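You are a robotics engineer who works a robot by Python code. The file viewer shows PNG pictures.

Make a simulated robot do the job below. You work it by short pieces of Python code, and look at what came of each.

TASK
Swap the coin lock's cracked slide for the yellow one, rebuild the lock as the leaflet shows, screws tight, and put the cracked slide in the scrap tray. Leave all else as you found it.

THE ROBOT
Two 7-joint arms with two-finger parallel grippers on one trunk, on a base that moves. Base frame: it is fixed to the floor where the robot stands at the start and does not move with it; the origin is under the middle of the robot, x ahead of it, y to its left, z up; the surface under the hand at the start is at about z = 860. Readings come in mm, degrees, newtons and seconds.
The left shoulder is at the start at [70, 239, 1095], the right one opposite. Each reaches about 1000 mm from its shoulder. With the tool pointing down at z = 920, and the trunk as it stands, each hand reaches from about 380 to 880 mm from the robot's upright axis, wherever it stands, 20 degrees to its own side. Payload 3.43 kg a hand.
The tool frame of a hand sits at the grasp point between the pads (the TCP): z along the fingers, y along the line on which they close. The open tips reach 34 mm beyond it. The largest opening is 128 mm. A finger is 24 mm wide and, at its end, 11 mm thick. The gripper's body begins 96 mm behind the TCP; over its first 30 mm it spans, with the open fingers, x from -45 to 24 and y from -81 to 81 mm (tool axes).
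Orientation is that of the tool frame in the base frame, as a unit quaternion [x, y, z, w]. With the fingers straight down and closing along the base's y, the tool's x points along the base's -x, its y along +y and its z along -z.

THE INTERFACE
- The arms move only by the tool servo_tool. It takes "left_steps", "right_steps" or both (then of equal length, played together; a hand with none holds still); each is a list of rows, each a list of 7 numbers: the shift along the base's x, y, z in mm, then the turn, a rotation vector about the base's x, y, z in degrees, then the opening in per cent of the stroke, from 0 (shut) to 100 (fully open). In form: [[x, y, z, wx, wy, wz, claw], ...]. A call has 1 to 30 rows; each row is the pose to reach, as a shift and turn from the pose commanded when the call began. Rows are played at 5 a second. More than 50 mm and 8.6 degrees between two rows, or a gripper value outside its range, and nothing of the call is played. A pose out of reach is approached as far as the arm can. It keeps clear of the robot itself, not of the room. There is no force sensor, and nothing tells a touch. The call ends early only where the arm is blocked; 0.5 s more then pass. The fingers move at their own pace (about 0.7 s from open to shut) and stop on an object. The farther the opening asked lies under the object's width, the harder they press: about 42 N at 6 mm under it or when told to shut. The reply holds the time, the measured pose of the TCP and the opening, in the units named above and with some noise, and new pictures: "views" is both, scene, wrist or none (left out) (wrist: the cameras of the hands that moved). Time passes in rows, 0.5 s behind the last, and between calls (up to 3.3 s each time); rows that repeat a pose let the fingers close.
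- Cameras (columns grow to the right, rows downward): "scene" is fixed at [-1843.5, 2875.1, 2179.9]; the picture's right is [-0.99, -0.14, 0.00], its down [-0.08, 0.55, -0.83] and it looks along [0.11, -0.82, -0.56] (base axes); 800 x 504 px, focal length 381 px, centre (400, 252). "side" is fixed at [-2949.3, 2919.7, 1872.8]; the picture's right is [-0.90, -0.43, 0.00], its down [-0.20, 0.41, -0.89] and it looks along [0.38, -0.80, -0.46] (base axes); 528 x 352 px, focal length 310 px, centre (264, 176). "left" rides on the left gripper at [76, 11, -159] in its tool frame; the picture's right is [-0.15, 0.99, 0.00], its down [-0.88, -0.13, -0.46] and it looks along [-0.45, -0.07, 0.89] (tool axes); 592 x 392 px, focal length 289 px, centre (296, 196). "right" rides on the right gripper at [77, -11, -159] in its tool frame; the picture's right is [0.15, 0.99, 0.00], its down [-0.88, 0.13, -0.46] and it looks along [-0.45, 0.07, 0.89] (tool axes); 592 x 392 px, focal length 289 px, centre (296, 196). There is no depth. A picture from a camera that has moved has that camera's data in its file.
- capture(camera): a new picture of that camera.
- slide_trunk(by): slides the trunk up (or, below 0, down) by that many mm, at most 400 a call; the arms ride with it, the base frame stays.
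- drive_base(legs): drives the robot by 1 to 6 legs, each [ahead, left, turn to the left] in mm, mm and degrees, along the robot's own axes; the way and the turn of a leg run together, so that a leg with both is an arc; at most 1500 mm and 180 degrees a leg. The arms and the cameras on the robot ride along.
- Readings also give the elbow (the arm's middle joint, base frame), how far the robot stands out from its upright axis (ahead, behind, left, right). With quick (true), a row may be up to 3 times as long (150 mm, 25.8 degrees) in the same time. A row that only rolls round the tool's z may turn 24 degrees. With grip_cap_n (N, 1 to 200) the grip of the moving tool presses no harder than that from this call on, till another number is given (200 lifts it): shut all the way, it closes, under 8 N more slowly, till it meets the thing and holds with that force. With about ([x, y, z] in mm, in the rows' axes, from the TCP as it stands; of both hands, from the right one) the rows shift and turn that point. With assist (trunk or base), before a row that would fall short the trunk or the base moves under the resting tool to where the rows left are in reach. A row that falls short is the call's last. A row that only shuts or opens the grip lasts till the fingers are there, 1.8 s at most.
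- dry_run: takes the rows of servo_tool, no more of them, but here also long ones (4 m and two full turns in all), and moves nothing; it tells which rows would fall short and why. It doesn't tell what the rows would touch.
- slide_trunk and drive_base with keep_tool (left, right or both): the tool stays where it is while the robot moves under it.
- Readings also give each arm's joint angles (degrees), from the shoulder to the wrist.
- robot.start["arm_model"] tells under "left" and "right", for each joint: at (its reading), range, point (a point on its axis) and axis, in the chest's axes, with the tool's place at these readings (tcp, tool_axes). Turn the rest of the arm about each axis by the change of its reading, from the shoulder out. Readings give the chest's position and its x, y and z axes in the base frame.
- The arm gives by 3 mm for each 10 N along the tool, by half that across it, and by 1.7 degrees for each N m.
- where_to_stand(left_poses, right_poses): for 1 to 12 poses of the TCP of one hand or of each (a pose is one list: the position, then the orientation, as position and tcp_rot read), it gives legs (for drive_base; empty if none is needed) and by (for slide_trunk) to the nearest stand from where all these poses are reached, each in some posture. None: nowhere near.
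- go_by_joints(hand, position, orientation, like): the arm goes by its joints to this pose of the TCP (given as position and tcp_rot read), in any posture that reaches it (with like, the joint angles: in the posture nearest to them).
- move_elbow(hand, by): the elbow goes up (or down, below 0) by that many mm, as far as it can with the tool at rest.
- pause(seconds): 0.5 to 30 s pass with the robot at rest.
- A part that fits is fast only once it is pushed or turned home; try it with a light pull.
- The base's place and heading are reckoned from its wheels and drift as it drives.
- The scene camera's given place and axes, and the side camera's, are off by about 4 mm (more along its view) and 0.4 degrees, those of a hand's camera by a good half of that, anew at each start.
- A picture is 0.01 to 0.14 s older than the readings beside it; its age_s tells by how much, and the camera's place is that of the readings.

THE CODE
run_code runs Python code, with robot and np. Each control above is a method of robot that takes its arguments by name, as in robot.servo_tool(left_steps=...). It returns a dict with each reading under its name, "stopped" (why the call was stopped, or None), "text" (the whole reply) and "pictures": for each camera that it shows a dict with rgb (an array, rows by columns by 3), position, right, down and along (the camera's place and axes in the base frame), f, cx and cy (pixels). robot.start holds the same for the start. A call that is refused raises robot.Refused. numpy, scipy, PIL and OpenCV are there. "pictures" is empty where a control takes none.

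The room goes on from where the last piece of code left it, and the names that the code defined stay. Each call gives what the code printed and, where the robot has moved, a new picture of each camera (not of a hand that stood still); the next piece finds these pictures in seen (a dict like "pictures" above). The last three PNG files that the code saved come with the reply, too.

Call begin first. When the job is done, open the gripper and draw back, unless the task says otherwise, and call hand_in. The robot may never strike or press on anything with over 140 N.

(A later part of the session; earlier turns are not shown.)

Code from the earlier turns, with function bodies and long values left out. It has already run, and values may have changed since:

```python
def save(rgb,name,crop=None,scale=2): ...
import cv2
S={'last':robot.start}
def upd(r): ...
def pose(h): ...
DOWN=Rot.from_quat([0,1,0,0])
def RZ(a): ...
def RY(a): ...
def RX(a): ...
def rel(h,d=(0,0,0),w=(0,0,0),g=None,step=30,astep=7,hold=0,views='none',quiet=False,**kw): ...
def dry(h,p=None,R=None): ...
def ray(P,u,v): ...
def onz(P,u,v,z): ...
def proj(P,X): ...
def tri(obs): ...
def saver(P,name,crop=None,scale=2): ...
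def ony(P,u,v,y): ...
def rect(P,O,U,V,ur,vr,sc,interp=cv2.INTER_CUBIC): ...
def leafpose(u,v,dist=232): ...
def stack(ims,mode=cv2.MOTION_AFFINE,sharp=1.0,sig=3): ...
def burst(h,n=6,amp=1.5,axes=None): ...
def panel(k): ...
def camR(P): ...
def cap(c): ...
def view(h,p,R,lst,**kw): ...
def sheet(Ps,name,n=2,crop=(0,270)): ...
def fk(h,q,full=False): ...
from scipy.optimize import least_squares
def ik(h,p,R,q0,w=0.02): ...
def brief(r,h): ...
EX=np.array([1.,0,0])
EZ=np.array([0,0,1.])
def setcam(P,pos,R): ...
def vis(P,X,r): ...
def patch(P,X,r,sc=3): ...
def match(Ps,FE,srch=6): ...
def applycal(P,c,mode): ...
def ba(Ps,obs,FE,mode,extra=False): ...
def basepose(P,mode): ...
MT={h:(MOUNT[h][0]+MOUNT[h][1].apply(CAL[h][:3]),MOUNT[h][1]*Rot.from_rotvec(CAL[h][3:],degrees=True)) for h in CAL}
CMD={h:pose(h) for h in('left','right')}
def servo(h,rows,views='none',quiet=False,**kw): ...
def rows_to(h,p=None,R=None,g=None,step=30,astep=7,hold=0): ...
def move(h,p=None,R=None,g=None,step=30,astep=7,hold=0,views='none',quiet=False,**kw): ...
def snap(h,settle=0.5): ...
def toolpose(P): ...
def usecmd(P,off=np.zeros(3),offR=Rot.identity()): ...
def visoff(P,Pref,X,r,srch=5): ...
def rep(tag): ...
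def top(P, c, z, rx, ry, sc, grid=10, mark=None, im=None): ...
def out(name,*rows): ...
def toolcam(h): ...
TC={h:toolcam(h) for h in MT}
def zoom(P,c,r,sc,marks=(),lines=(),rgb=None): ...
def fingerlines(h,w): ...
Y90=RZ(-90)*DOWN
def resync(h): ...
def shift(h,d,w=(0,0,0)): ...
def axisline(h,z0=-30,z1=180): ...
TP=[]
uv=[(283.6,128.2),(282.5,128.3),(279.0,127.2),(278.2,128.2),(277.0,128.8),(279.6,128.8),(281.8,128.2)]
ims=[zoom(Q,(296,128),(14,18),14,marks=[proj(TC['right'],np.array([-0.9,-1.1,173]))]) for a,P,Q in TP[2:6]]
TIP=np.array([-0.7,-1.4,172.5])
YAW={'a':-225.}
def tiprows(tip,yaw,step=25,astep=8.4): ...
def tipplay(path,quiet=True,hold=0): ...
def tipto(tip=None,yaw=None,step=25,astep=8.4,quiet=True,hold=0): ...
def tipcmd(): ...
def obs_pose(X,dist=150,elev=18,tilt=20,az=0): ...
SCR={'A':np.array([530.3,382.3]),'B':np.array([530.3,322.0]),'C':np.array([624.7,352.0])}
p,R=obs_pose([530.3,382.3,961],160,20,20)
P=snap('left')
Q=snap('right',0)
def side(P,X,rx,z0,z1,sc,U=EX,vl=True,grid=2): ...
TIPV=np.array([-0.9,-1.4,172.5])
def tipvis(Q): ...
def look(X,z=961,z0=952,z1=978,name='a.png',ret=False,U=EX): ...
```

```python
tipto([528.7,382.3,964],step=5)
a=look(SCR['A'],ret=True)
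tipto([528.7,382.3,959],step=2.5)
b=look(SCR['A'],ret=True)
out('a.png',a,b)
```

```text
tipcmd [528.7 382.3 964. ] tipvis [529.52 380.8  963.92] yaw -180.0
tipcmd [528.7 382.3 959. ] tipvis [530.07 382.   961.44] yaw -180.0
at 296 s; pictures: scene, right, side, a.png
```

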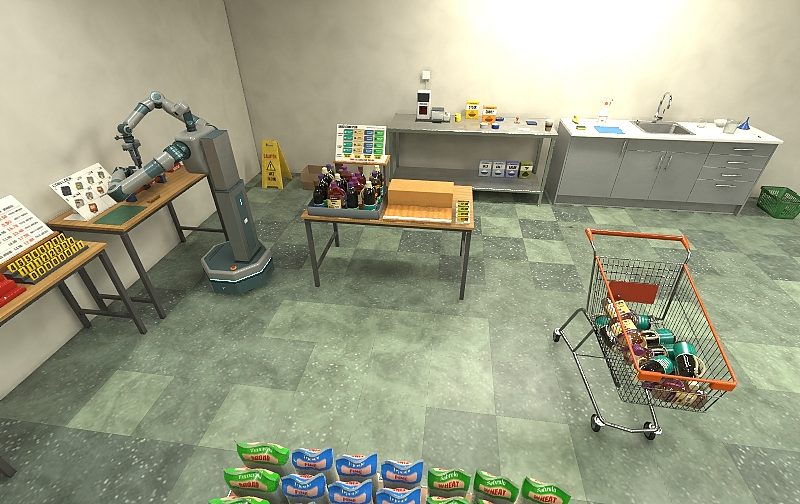

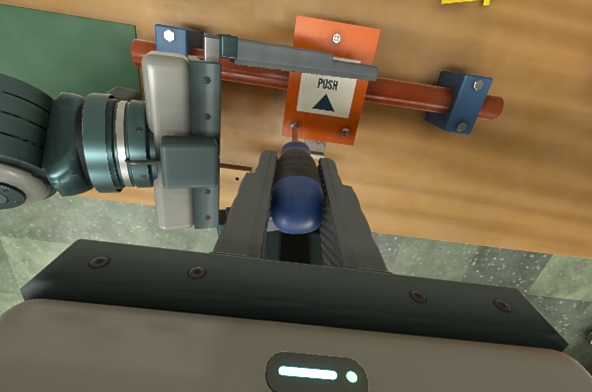

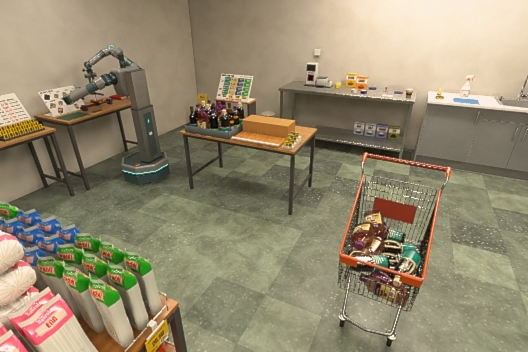

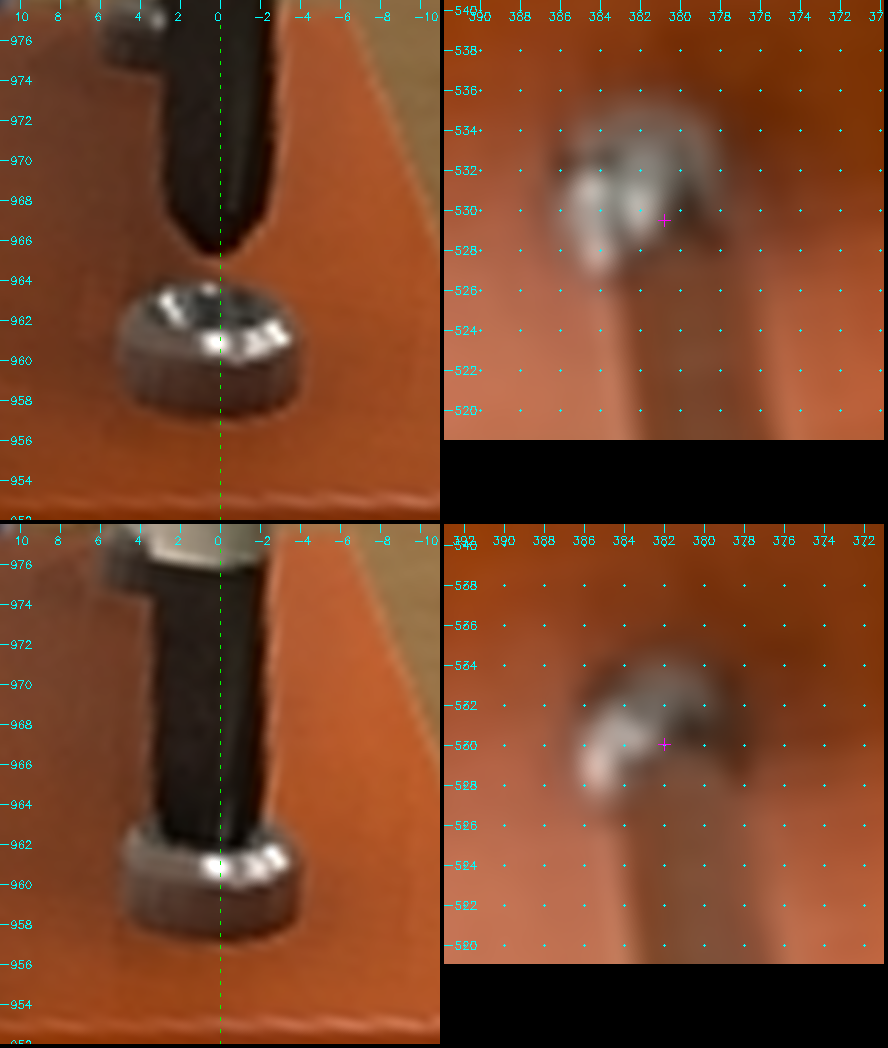

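```python
def lk(X,z0=952,z1=982,sc=16,rx=8,U=EX):
    P=snap('left');S['P']=P;return side(P,X,rx,z0,z1,sc,U)
ims=[lk(SCR['A'])]
tipto([529.2,382.8,956.8],step=2.5,quiet=False);ims.append(lk(SCR['A']))
for a in(-135,-90,0,60):
    tipto(None,a,quiet=False);ims.append(lk(SCR['A']))
out('a.png',ims)
```

```text
right t 296.4 cmd [ 529.9  381.4 1129.3] err [ 0.6 -0.1  5.4] [ 0.   -0.23 -0.46] w 28.3 J [128.2, 0.2, -121.4, 96.3, -50.1, 61.5, 75.2]   
right t 298.8 cmd [ 530.68  382.31 1129.3 ] err [ 1.32 -0.91  2.2 ] [-0.21 -0.09 -0.33] w 28.3 J [122.3, 2.8, -113.7, 95.5, -57.8, 68.6, 35.1]   
right t 301.0 cmd [ 530.6  383.5 1129.3] err [ 1.6 -0.8  2.9] [ 0.08 -0.24 -0.57] w 28.3 J [117.3, 4.7, -107.1, 95.5, -63.5, 74.4, -6.4]   
right t 304.2 cmd [ 528.5  384.2 1129.3] err [0.5 0.1 3.2] [-0.11 -0.23 -0.23] w 28.2 J [108.6, 6.3, -96.1, 96.0, -72.4, 84.4, -91.7]   
right t 306.9 cmd [ 527.64  382.89 1129.3 ] err [ 1.16 -1.29  3.9 ] [ 0.16 -0.04 -0.16] w 28.2 J [104.7, 7.0, -91.0, 96.2, -75.6, 89.1, -150.6]
at 307 s; pictures: scene, right, side, a.png
```

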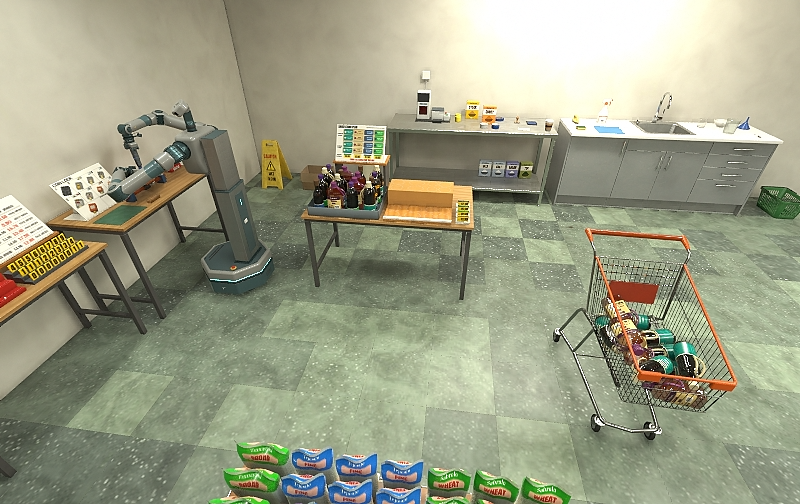

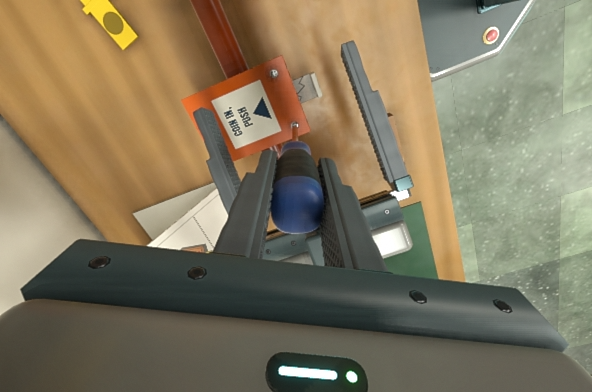

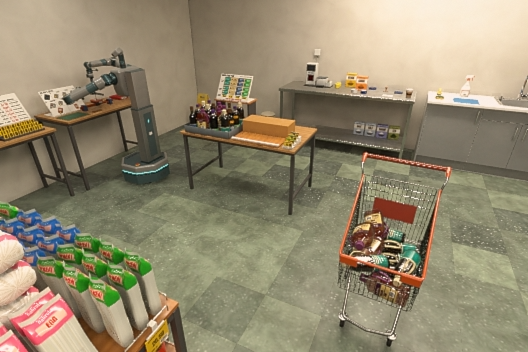

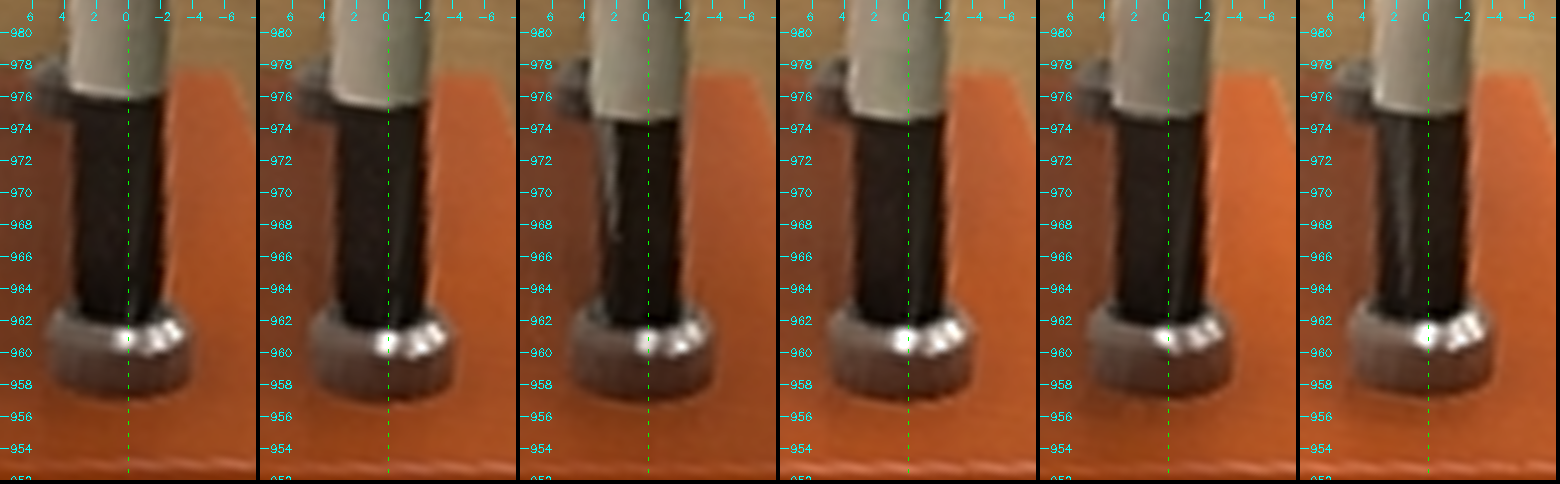

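```python
ims=[]
XA=np.array([529.3,382.6])
tipto([*XA,966],step=5);ims.append(lk(SCR['A']))
tipto([*XA,966],-213);a=look(SCR['A'],ret=True);ims.append(side(S['P'],SCR['A'],8,952,982,16))
tipto([*XA,957.3],step=3,quiet=False);ims.append(lk(SCR['A']))
tipto([*XA,957.5],-150,quiet=False);ims.append(lk(SCR['A']))
tipto([*XA,958],60,quiet=False);ims.append(lk(SCR['A']))
out('a.png',ims,a)
```

```text
tipcmd [529.3 382.6 966. ] tipvis [529.2  381.29 966.22] yaw -213.0
right t 317.8 cmd [ 529.12  381.04 1129.8 ] err [1.88 0.26 2.2 ] [ 0.08 -0.14  0.01] w 28.2 J [133.3, -3.5, -128.4, 96.2, -41.3, 56.1, 101.4]   
right t 320.3 cmd [ 530.61  381.74 1130.  ] err [0.89 0.16 2.9 ] [ 0.25 -0.05 -0.34] w 28.2 J [124.8, 2.0, -116.9, 95.9, -54.7, 65.4, 48.0]   
right t 325.4 cmd [ 528.2   383.72 1130.4 ] err [-0.1  -0.12  2.6 ] [-0.11 -0.02 -0.28] w 28.2 J [107.7, 6.5, -94.9, 95.9, -73.0, 85.5, -109.7]   
right t 326.9 cmd [ 527.74  382.69 1130.5 ] err [ 1.16 -0.69  0.8 ] [ 0.1   0.06 -0.41] w 28.2 J [104.8, 7.1, -91.3, 96.2, -75.5, 88.7, -150.6]
at 327 s; pictures: scene, side, a.png
```

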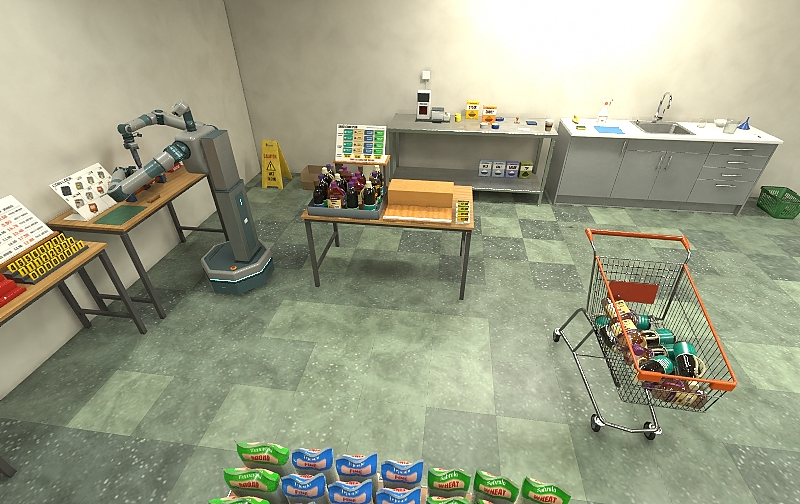

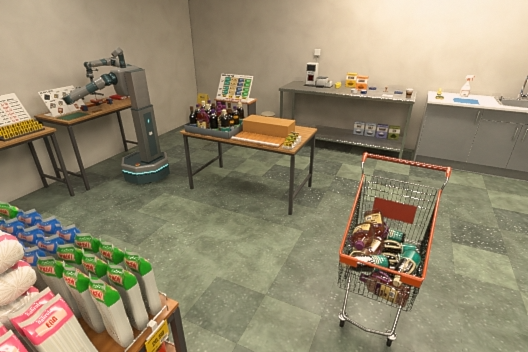

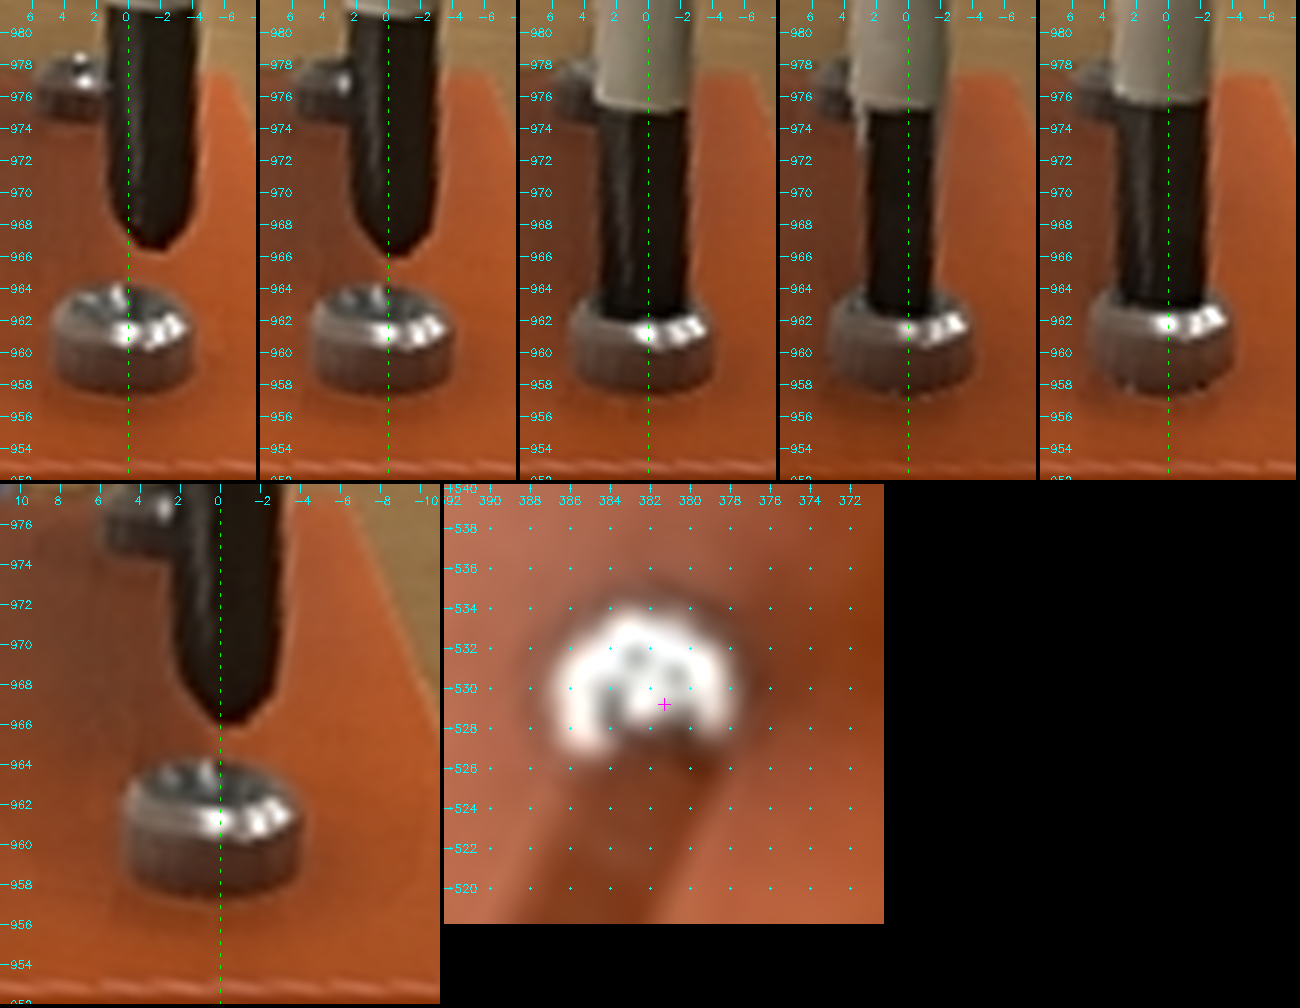

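```python
def profile(P,X,z0,z1,rx=8,sc=10,U=EX):
    return rect(P,np.array([X[0],X[1],0.]),-U,EZ,(-rx,rx),(z0,z1),sc).astype(float)
def rimz(P,X,zg,U=EX,span=6):
    # boundary between the black tip and the bright shaft; returns z and x offset of the shaft
    z0,z1=zg-span-4,zg+span+4;im=profile(P,X,z0,z1,U=U);g=im.max(2)
    zs=z1-np.arange(g.shape[0])/10;xs=8-np.arange(g.shape[1])/10
    dark=cv2.blur((g<55).astype(np.float32),(21,1))
    best=None
    k=np.r_[-np.ones(25),np.ones(25)]/25
    sc_=cv2.filter2D(dark,-1,k[:,None].astype(np.float32))
    sc_[:30]=0;sc_[-30:]=0
    i,j=np.unravel_index(np.argmax(sc_),sc_.shape)
    band=g[i+25:i+60].mean(0);m=band<55;idx=np.where(m)[0];idx=idx[abs(idx-j)<45]
    jc=(idx.min()+idx.max())/2
    col=g[:,int(jc)-8:int(jc)+9].mean(1);lo=col[i+8:i+20].mean();hi=col[max(0,i-20):i-8].mean();th=(lo+hi)/2
    ii=i-12+np.argmax(col[i-12:i+12]<th)
    return zs[ii],8-jc/10
print(rimz(S['P'],SCR['A'],975))
ST={'rim':975.5,'xy':np.array([530.0,383.0]),'X':SCR['A'],'x0':0.45,'dz':14.7}
def stroke_out(ims,log=True):
    X=ST['X'];xy=ST['xy'];zt=ST['rim']-ST['dz']
    tipto([*xy,zt+6.5],step=5);P=snap('left');r0=rimz(P,X,ST['rim']+6);ims.append(side(P,X,7,954,984,11))
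    tipto([*xy,zt+6.5],-213);P=snap('left');r1=rimz(P,X,ST['rim']+6)
    dx=ST['x0']-r1[1]
    tipto([xy[0]+np.clip(dx,-1.5,1.5),xy[1],zt-2.3],step=3);P=snap('left');r2=rimz(P,X,ST['rim'])
    tipto([*xy,zt-1.8],60);P=snap('left');r3=rimz(P,X,ST['rim']);ims.append(side(P,X,7,954,984,11))
    print('lift',np.round(r0,2),'rewound',np.round(r1,2),'in',np.round(r2,2),'end',np.round(r3,2))
    ST['rim']=r3[0]
ims=[]
for i in range(3): stroke_out(ims)
out('a.png',ims)
```

```text
(np.float64(975.4), np.float64(0.34999999999999964))
lift [982.4   0.2] rewound [982.2   1.4] in [975.5    0.45] end [976.     0.45]
lift [983.4  -1.5] rewound [983.     0.35] in [976.1   0.5] end [976.7    0.45]
lift [983.9    0.15] rewound [983.1   1.1] in [976.8    0.35] end [977.2   0.5]
at 385 s; pictures: scene, side, a.png
```

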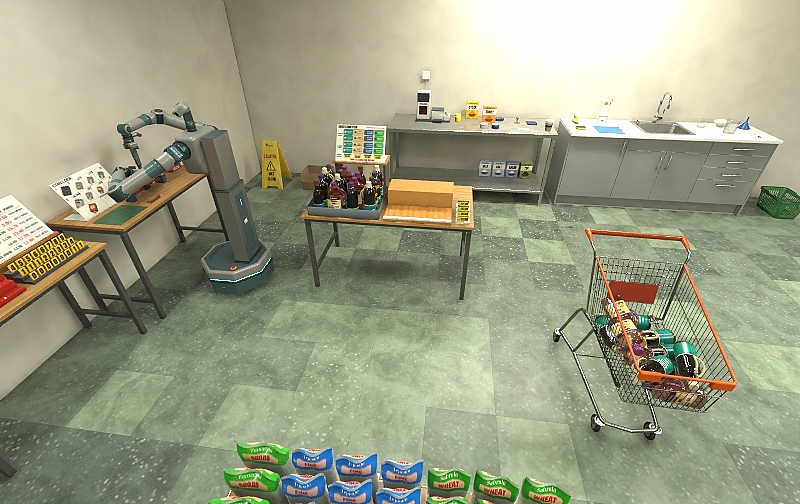

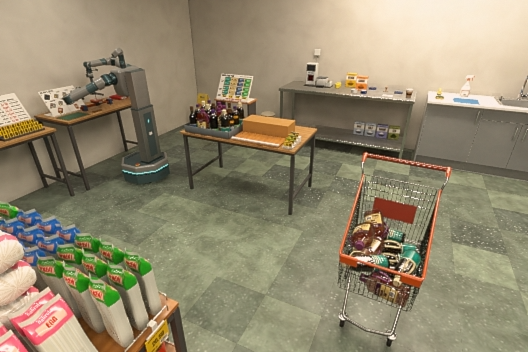

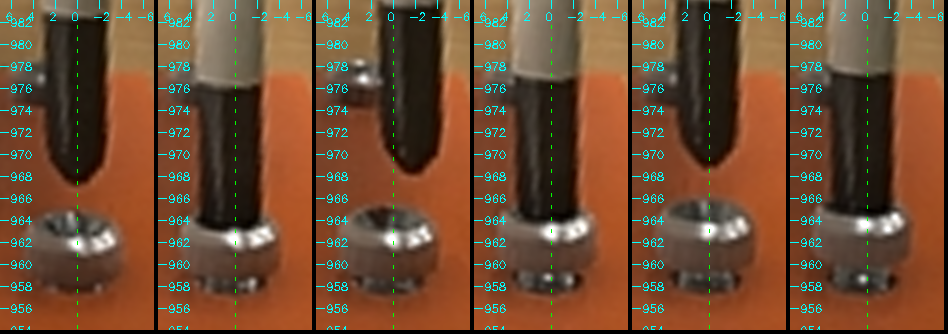

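```python
def headshift(P0,P1,X,zh,U=EX):
    # shift of the screw head between two pictures from the same camera place
    P1=dict(P1);setcam(P1,P0['position'],camR(P0))
    T=profile(P0,X,zh-6.5,zh-0.5,6,8,U).astype(np.float32);I=profile(P1,X,zh-9.5,zh+7.5,8.5,8,U).astype(np.float32)
    c=cv2.matchTemplate(I,T,cv2.TM_CCOEFF_NORMED);_,mx,_,(a,b)=cv2.minMaxLoc(c)
    return np.array([-(a/8-2.5),8-b/8,mx])
def stroke_out(ims):
    X=ST['X'];xy=ST['xy'];zt=ST['rim']-ST['dz'];P0=snap('left')
    tipto([*xy,zt+6.5],step=4);P=snap('left');r0=rimz(P,X,ST['rim']+6);ims.append(side(P,X,7,954,988,10))
    hs=headshift(P0,P,X,zt+2.8)
    if abs(hs[0])>0.6 or abs(hs[1])>0.8 or hs[2]<0.7:
        print('head moved',hs);return False
    tipto([*xy,zt+6.5],-213);P=snap('left');r1=rimz(P,X,ST['rim']+6)
    dx=ST['x0']-r1[1]
    tipto([xy[0]+np.clip(dx,-1.5,1.5),xy[1],zt-2.3],step=3);P=snap('left');r2=rimz(P,X,ST['rim'])
    tipto([*xy,zt-1.8],60);P=snap('left');r3=rimz(P,X,ST['rim']);ims.append(side(P,X,7,954,988,10))
    print('hs',hs,'lift',np.round(r0,2),'rewound',np.round(r1,2),'in',np.round(r2,2),'end',np.round(r3,2))
    d=r3[0]-ST['rim'];ST['rim']=r3[0]
    return 0.25<d<0.95 and abs(r3[1]-ST['x0'])<0.8
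ims=[]
for i in range(5):
    if not stroke_out(ims): break
out('a.png',ims)
```

```text
hs [-0.    0.    0.96] lift [983.9  -0.1] rewound [984.9  -0.3] in [977.4    0.65] end [977.5   0.3]
hs [-0.12  0.12  0.95] lift [984.2   -0.05] rewound [984.5   0.3] in [977.7   0.9] end [977.5    0.15]
at 424 s; pictures: scene, side, a.png
```

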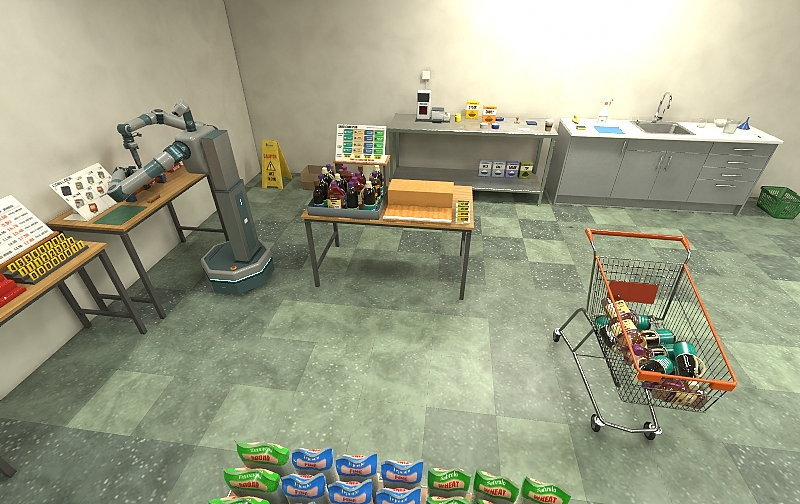

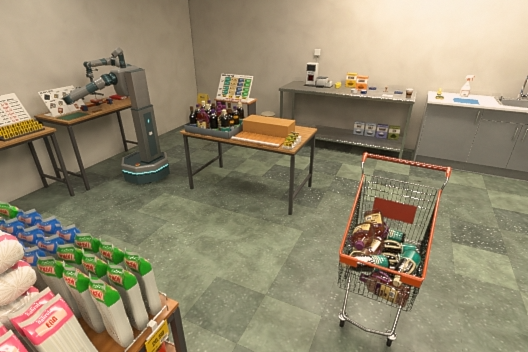

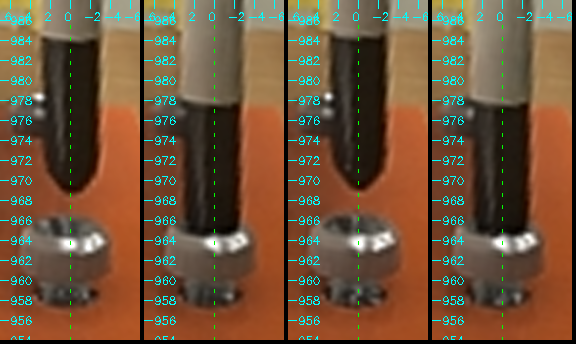

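```python
tipto([530,383,985],step=5)
tipto([530,322.7,985],-183)
p,R=obs_pose([*SCR['B'],961],160,20,20);move('left',p,R,step=15)
tipto([530,322.7,965.5],step=10)
look(SCR['B'])
```

```text
left t 434.4 cmd [ 530.3   296.39 1032.5 ] err [-0.4  -0.99  3.2 ] [ 0.15 -0.17  0.32] w 127.6 J [58.2, 42.9, -70.3, 114.5, 108.2, -35.3, -43.5]   
tipcmd [530.  322.7 965.5] tipvis [530.96 320.71 966.15] yaw -183.0
at 436 s; pictures: scene, right, left, side, a.png
```

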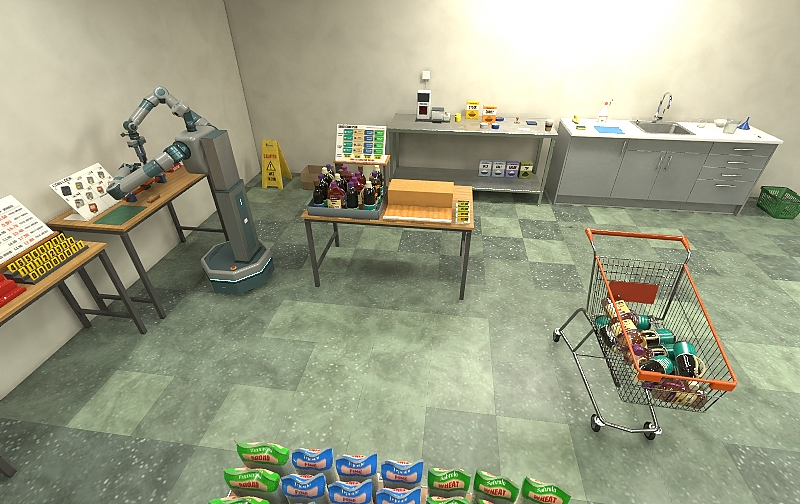

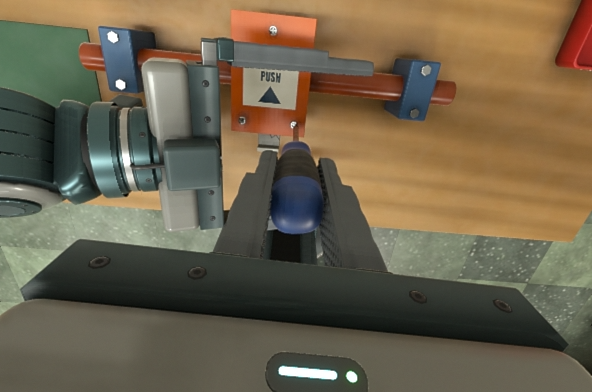

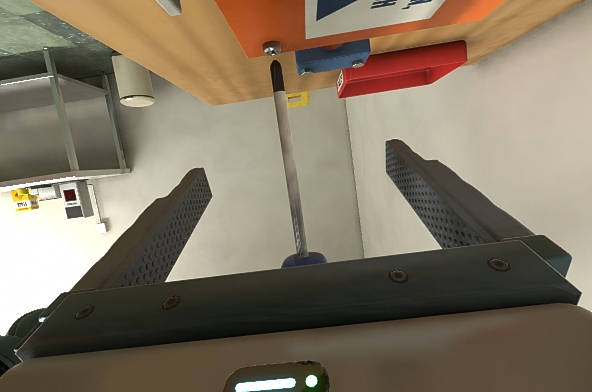

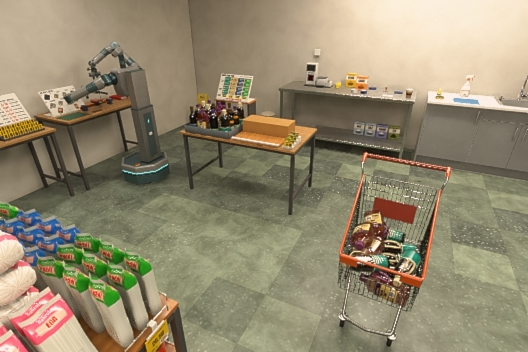

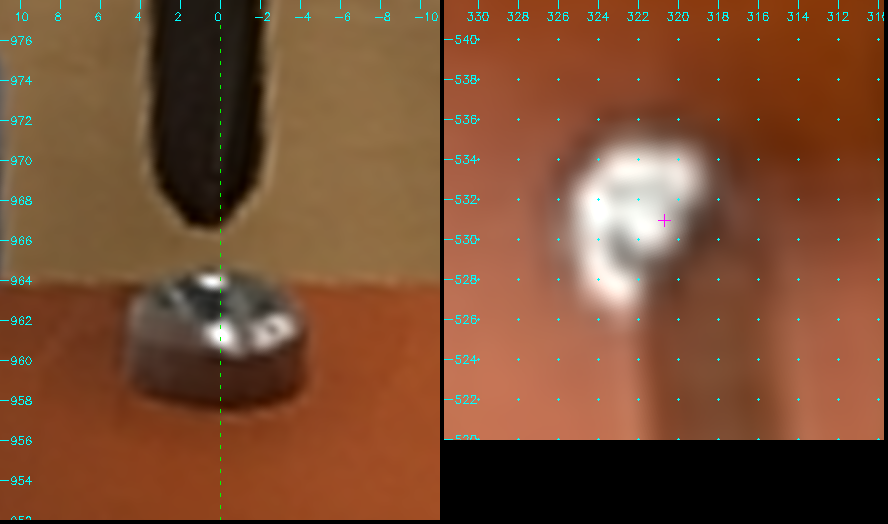

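```python
ims=[]
X=SCR['B']
tipto([529.6,323.8,957.3],step=3,quiet=False);ims.append(lk(X));print(rimz(S['P'],X,975))
tipto([529.8,323.3,957.3],-135,quiet=False);ims.append(lk(X));print(rimz(S['P'],X,975))
tipto([530,323.0,957.8],60,quiet=False);ims.append(lk(X));r=rimz(S['P'],X,975);print(r)
out('a.png',ims)
```

```text
right t 436.5 cmd [ 530.23  322.37 1129.8 ] err [-0.53  0.73  3.5 ] [-0.23 -0.11 -0.21] w 28.2 J [133.5, 4.1, -128.8, 102.5, -46.3, 56.3, 72.1]   
(np.float64(975.0), np.float64(0.20000000000000018))
right t 439.0 cmd [ 531.28  322.81 1129.8 ] err [0.22 0.19 2.2 ] [-0.04  0.11 -0.23] w 28.2 J [126.6, 8.5, -119.8, 102.2, -55.6, 63.9, 31.0]   
(np.float64(975.1), np.float64(-0.3000000000000007))
right t 444.3 cmd [ 528.59  323.77 1130.24] err [1.11 0.23 2.66] [-0.14  0.07 -0.24] w 28.2 J [108.6, 14.2, -96.2, 102.6, -72.8, 85.0, -128.7]   
right t 445.4 cmd [ 528.44  323.09 1130.3 ] err [ 1.36 -1.39  1.2 ] [-0.1  -0.06 -0.35] w 28.2 J [107.1, 14.6, -93.8, 102.7, -74.0, 87.0, -152.5]   
(np.float64(974.6), np.float64(-0.1999999999999993))
at 446 s; pictures: scene, right, side, a.png
```

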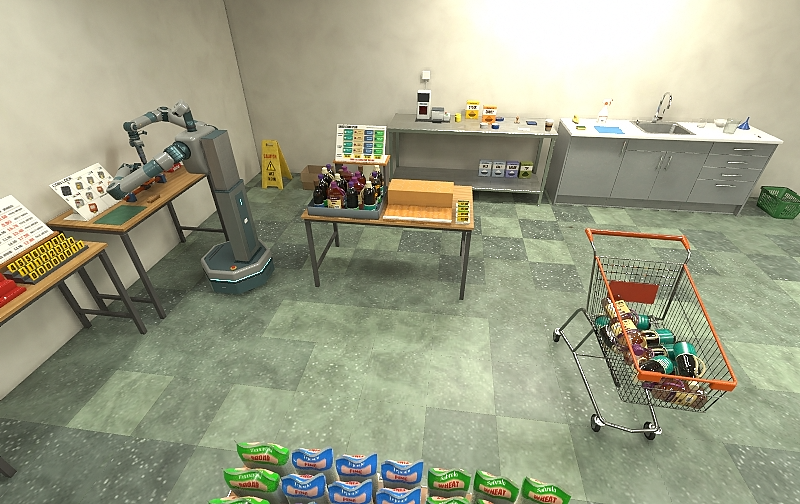

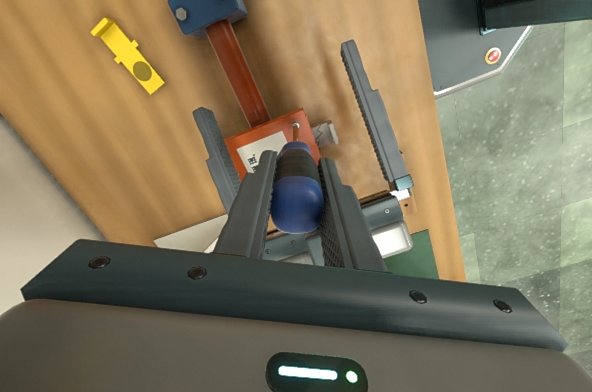

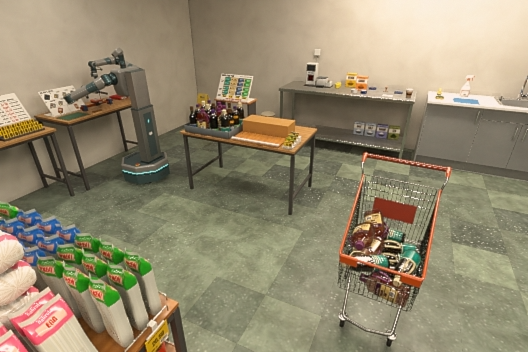

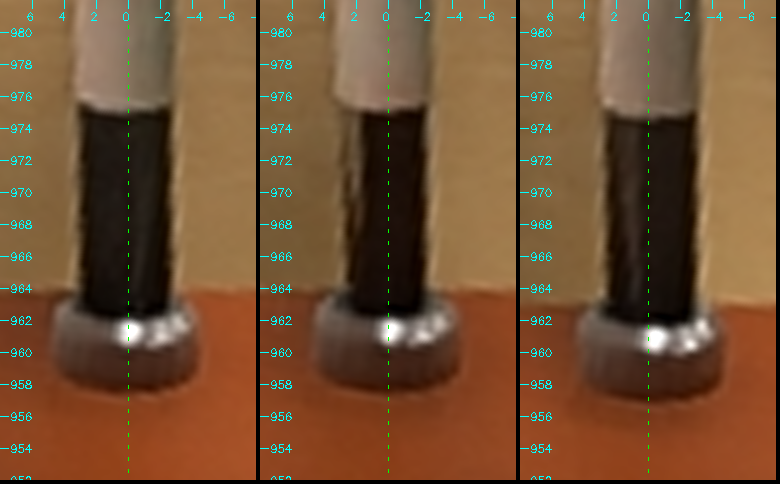

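```python
def setref(X,zr=(945,966)):
    P=snap('left');m=np.zeros((392,592),np.uint8)
    # lock cover outline as registration area, without the screw's column
    c=[proj(P,np.array(p)) for p in[(513,306,958),(642,306,958),(642,398,958),(642,398,940),(513,398,940),(513,398,958)]]
    cv2.fillConvexPoly(m,cv2.convexHull(np.round(c).astype(np.int32)),255);m=cv2.dilate(m,np.ones((7,7),np.uint8))
    a=proj(P,np.array([*X,950.]));b=proj(P,np.array([*X,1010.]));cv2.line(m,tuple(int(x) for x in a),tuple(int(x) for x in b),0,30)
    m[:3]=0
    ST['ref']=P;ST['mask']=m;return P
def lsnap():
    P=snap('left');R=ST['ref']
    g=lambda Q:cv2.GaussianBlur(np.asarray(Q['rgb']).astype(np.float32)@np.array([.3,.4,.3],np.float32),(0,0),0.8)
    W=np.eye(2,3,dtype=np.float32)
    try: cc,W=cv2.findTransformECC(g(P),g(R),W,cv2.MOTION_TRANSLATION,(3,50,1e-5),ST['mask'],1)
    except Exception as e: print('ecc failed')
    setcam(P,R['position'],camR(R));P['cx']=296-W[0,2];P['cy']=196-W[1,2];S['P']=P
    return P
def stroke_out(ims):
    X=ST['X'];xy=ST['xy'];zt=ST['rim']-ST['dz'];P0=lsnap()
    tipto([*xy,zt+6.5],step=4);P=lsnap();r0=rimz(P,X,ST['rim']+6)
    hs=headshift(P0,P,X,zt+2.8)
    if abs(hs[0])>0.6 or abs(hs[1])>0.8 or hs[2]<0.7:
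        print('head moved',hs);ims.append(side(P,X,7,954,988,10));return False
    tipto([*xy,zt+6.5],-213);P=lsnap();r1=rimz(P,X,ST['rim']+6);ims.append(side(P,X,7,954,988,10))
    dx=ST['x0']-r1[1]
    tipto([xy[0]+np.clip(dx,-1.5,1.5),xy[1],zt-2.3],step=3);P=lsnap();r2=rimz(P,X,ST['rim'])
    tipto([*xy,zt-1.8],60);P=lsnap();r3=rimz(P,X,ST['rim']);ims.append(side(P,X,7,954,988,10))
    print('hs',hs,'lift',np.round(r0,2),'rewound',np.round(r1,2),'in',np.round(r2,2),'end',np.round(r3,2),round(P['cx'],2),round(P['cy'],2))
    d=r3[0]-ST['rim'];ST['rim']=r3[0]
    return 0.2<d<0.95 and abs(r3[1]-ST['x0'])<0.8
P=setref(X);r=rimz(P,X,975);print(r)
ST.update(rim=r[0],x0=r[1],X=X,xy=np.array([530.0,322.8]),dz=14.2)
ims=[]
for i in range(7):
    if not stroke_out(ims): break
out('a.png',ims[:8],ims[8:] or ims[:1])
```

```text
(np.float64(974.6), np.float64(-0.1999999999999993))
hs [0.12 0.   0.91] lift [981.4  -2.3] rewound [982.3    0.05] in [974.7   -0.05] end [975.2  -0.2] 296.04 196.1
hs [0.12 0.   0.91] lift [981.5   -1.15] rewound [982.6   0.4] in [975.2   -0.35] end [975.8  -0.2] 295.84 196.06
hs [0.12 0.   0.9 ] lift [982.1   -0.35] rewound [982.8  -0.9] in [975.9   -0.05] end [976.4  -0.2] 295.93 196.03
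hs [0.12 0.   0.92] lift [984.1  -0.8] rewound [983.8   -0.35] in [976.6   -0.05] end [977.    -0.15] 295.95 195.88
hs [-0.    0.    0.92] lift [983.6  -1.3] rewound [984.7   -0.75] in [977.1   -0.05] end [977.2  -0.5] 296.02 196.03
hs [0.38 0.12 0.9 ] lift [984.4  -1.7] rewound [984.1  -0.1] in [977.5  -0.3] end [977.3  -0.5] 295.95 195.97
at 565 s; pictures: scene, side, a.png
```

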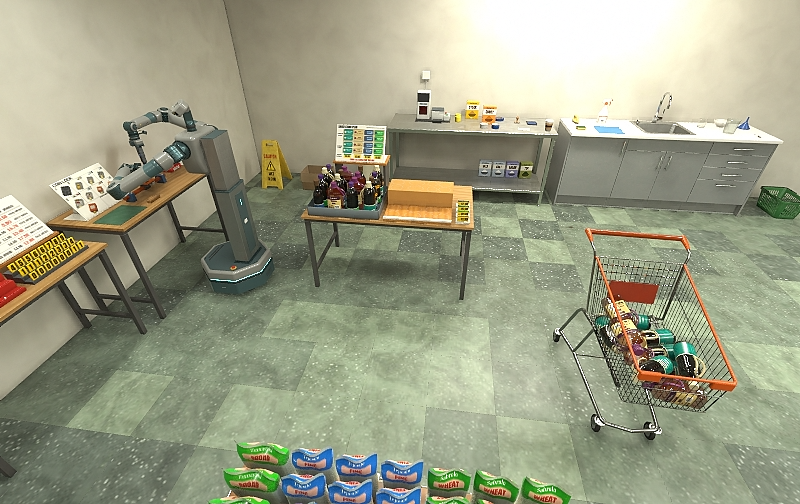

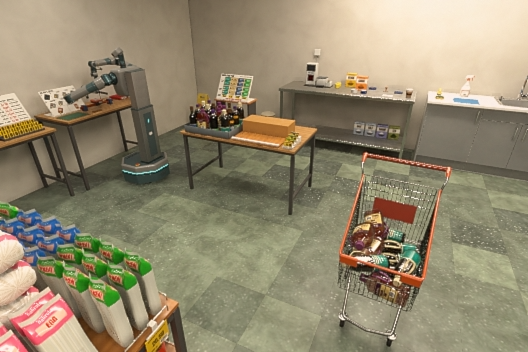

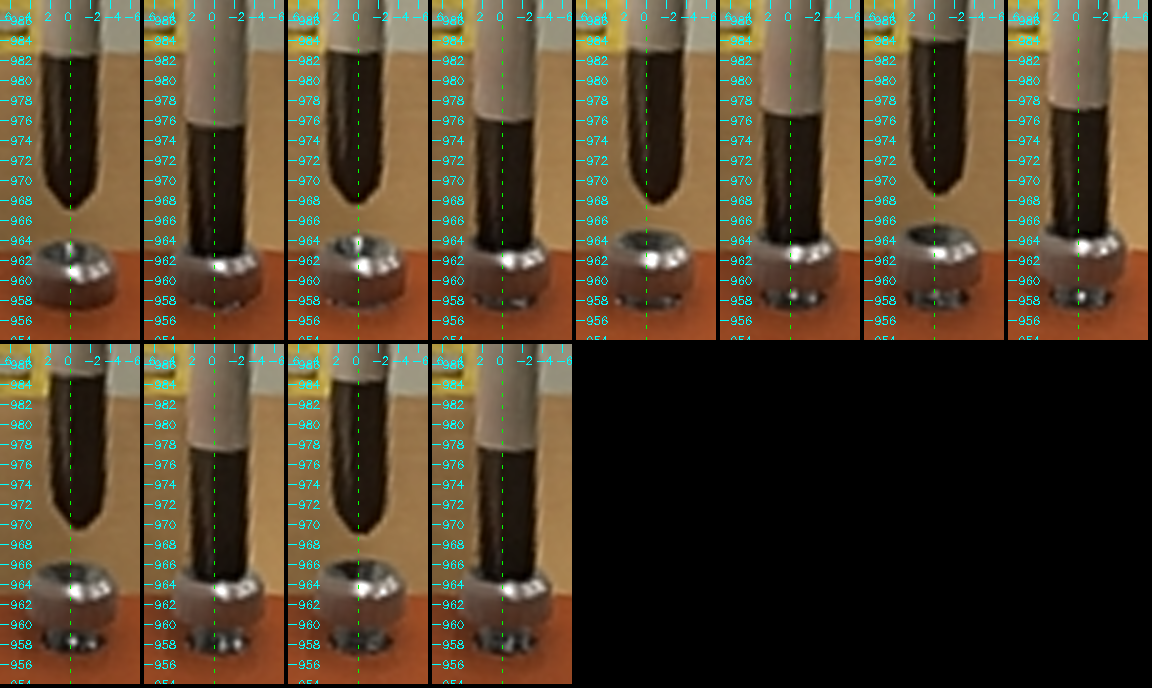

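```python
def shift_both(to,z=980):
    t=tipcmd();tipto([t[0],t[1],z],step=5)
    p,R=obs_pose([*to,961],160,20,20)
    p0=CMD['left'][0].copy();t0=tipcmd();t1=np.array([to[0]-0.2,to[1]+0.8,z])
    n=int(np.ceil(abs(t1[0]-t0[0])/33))or 1
    for i in range(1,n+1):
        tipto(t0+(t1-t0)*i/n);move('left',p0+(p-p0)*i/n,R,step=15,quiet=i<n)
shift_both(SCR['C'])
X=SCR['C']
tipto(None,-183)
tipto([624.5,352.8,965.5],step=10,quiet=False)
look(X)
```

```text
left t 572.9 cmd [ 624.7   326.39 1032.5 ] err [-0.4  -0.99 -0.1 ] [-0.01  0.03  0.18] w 127.6 J [58.7, 38.3, -63.9, 95.6, 120.6, -47.7, -59.3]   
right t 580.8 cmd [ 625.13  351.37 1138.  ] err [-0.23  0.83 -0.4 ] [-0.34  0.12  0.02] w 28.6 J [122.6, 1.3, -123.1, 80.1, -49.9, 69.5, 64.4]   
tipcmd [624.5 352.8 965.5] tipvis [624.9  352.62 964.9 ] yaw -183.0
at 581 s; pictures: scene, right, left, side, a.png
```

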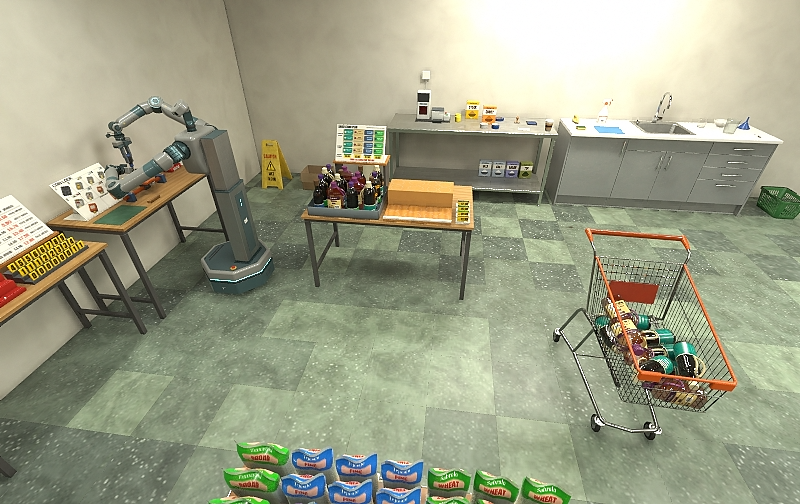

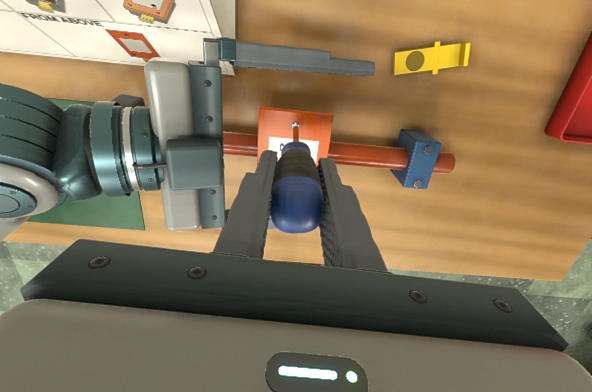

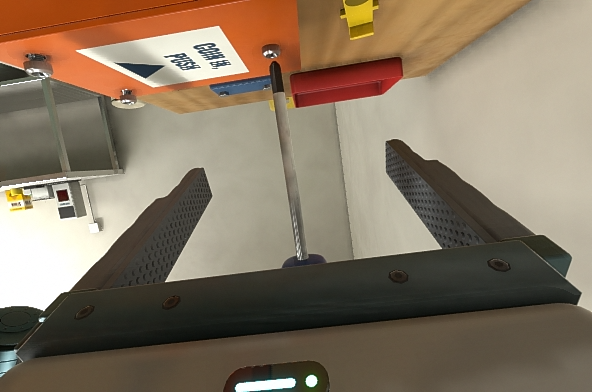

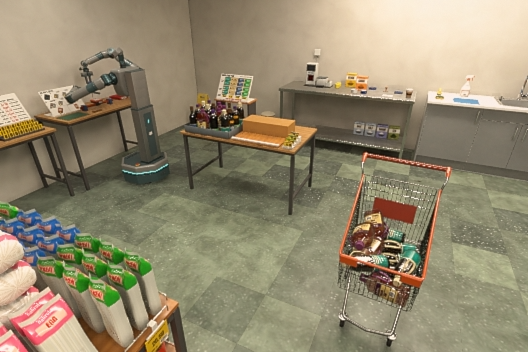

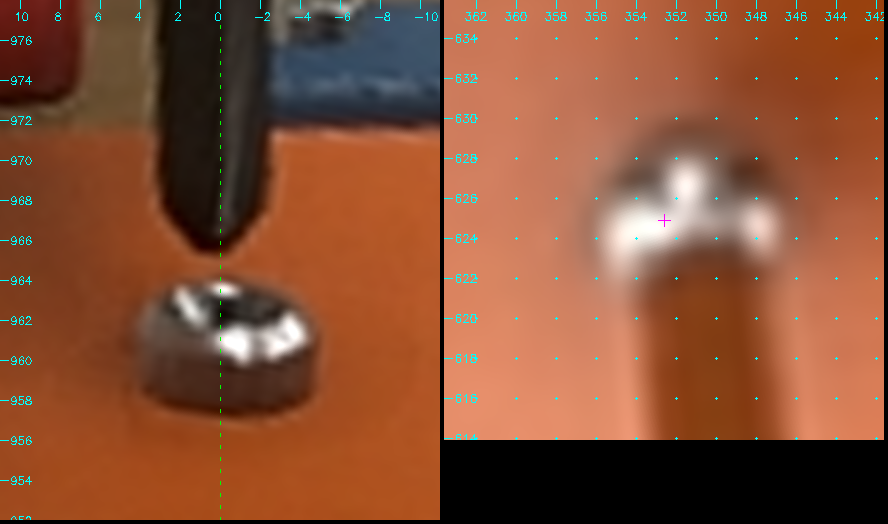

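```python
ims=[]
setref(X)
tipto([623.9,351.8,957.3],step=3,quiet=False);P=lsnap();print(rimz(P,X,975));ims.append(side(P,X,7,954,988,10))
tipto([624.2,352.3,957.3],-135,quiet=False);P=lsnap();print(rimz(P,X,975));ims.append(side(P,X,7,954,988,10))
tipto([624.4,352.5,957.8],60,quiet=False);P=lsnap();r=rimz(P,X,975);print(r);ims.append(side(P,X,7,954,988,10))
ST.update(rim=r[0],x0=r[1],X=X,xy=np.array([624.4,352.5]),dz=14.6)
if abs(r[1]+0.4)<0.7 and r[0]<975.6:
    for i in range(3):
        if not stroke_out(ims): break
out('a.png',ims)
```

```text
right t 582.6 cmd [ 624.53  350.37 1129.8 ] err [1.27 0.43 3.1 ] [ 0.11 -0.   -0.09] w 28.6 J [122.2, 1.6, -123.3, 80.6, -50.2, 68.7, 64.7]   
(np.float64(974.6), np.float64(-0.25))
right t 584.8 cmd [ 625.68  351.81 1129.8 ] err [-0.68 -0.11  2.2 ] [ 0.02  0.26 -0.33] w 28.4 J [117.0, 4.1, -114.7, 80.0, -58.5, 74.9, 21.2]   
(np.float64(974.5), np.float64(-0.6500000000000004))
right t 590.0 cmd [ 622.99  353.21 1130.24] err [-0.79  0.59  3.06] [-0.43  0.22 -0.35] w 28.4 J [105.3, 7.1, -95.6, 80.2, -74.7, 89.4, -142.9]   
right t 591.2 cmd [ 622.84  352.59 1130.3 ] err [-0.34  0.81  3.  ] [-0.47  0.13 -0.41] w 28.4 J [104.4, 7.2, -94.3, 80.2, -75.7, 90.4, -167.0]   
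(np.float64(975.0), np.float64(-0.25))
hs [-0.    0.    0.94] lift [981.5   -1.55] rewound [982.6   0.4] in [975.    -0.35] end [975.6   -0.25] 296.1 195.49
hs [-0.12  0.    0.94] lift [982.1  -0.5] rewound [982.5  -0.2] in [975.7   -0.15] end [976.3  -0.3] 296.17 195.57
hs [-0.   0.   0.9] lift [983.5  -0.9] rewound [983.    -0.35] in [976.2  -0.3] end [976.9   -0.25] 296.13 195.63
at 652 s; pictures: scene, right, side, a.png
```

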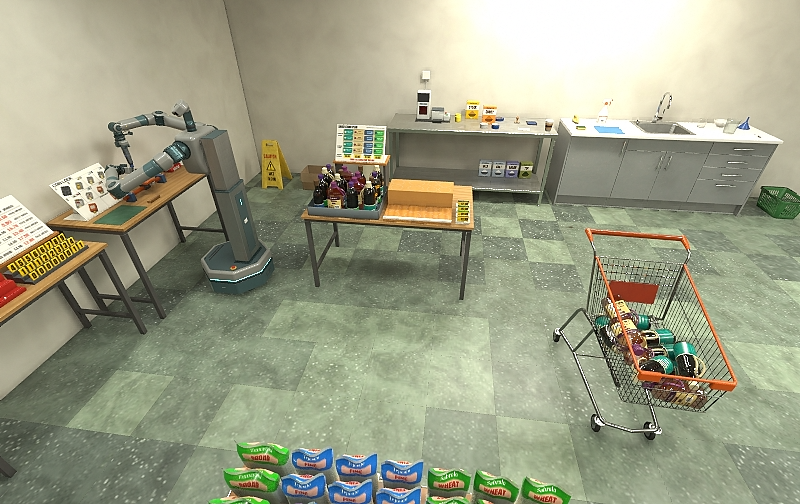

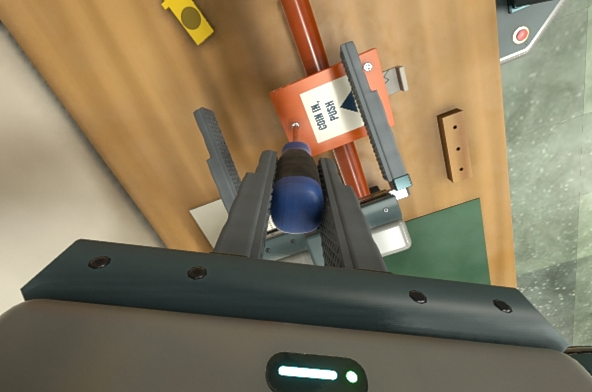

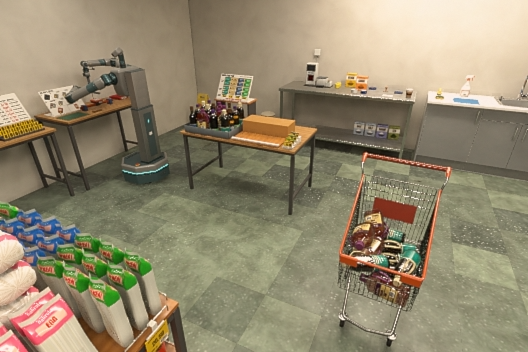

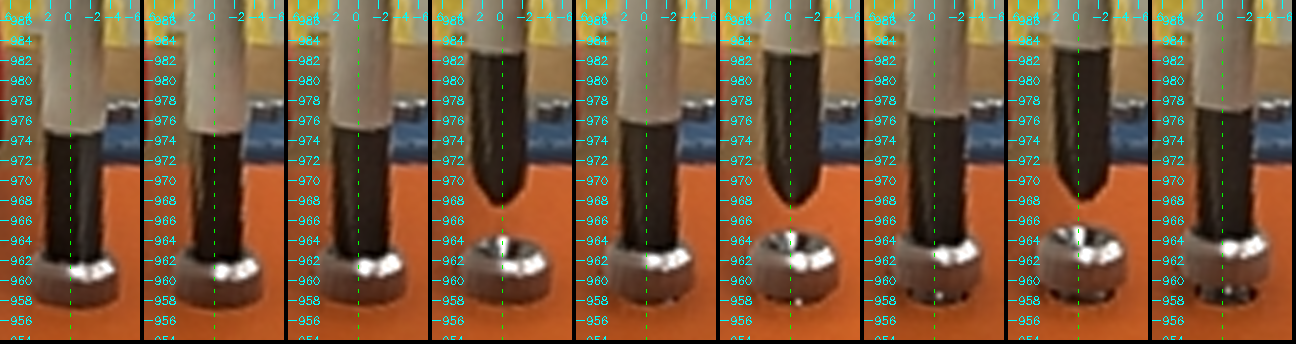

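```python
ims=[]
for i in range(3):
    if not stroke_out(ims): break
t=tipcmd();tipto([t[0],t[1],975],step=4);P=lsnap();ims.append(side(P,X,7,954,988,10))
out('a.png',ims)
```

```text
hs [-0.    0.    0.96] lift [983.5  -1.4] rewound [984.    -0.35] in [976.9   -0.35] end [977.4  -0.3] 296.24 195.56
hs [-0.12  0.    0.94] lift [984.1  -1.3] rewound [984.4   -0.35] in [977.5  -0.5] end [977.6   -0.45] 296.17 195.49
hs [0.12 0.12 0.93] lift [985.   -0.7] rewound [985.    0.7] in [977.8  -0.1] end [977.6  -0.5] 296.15 195.62
at 714 s; pictures: scene, right, side, a.png
```

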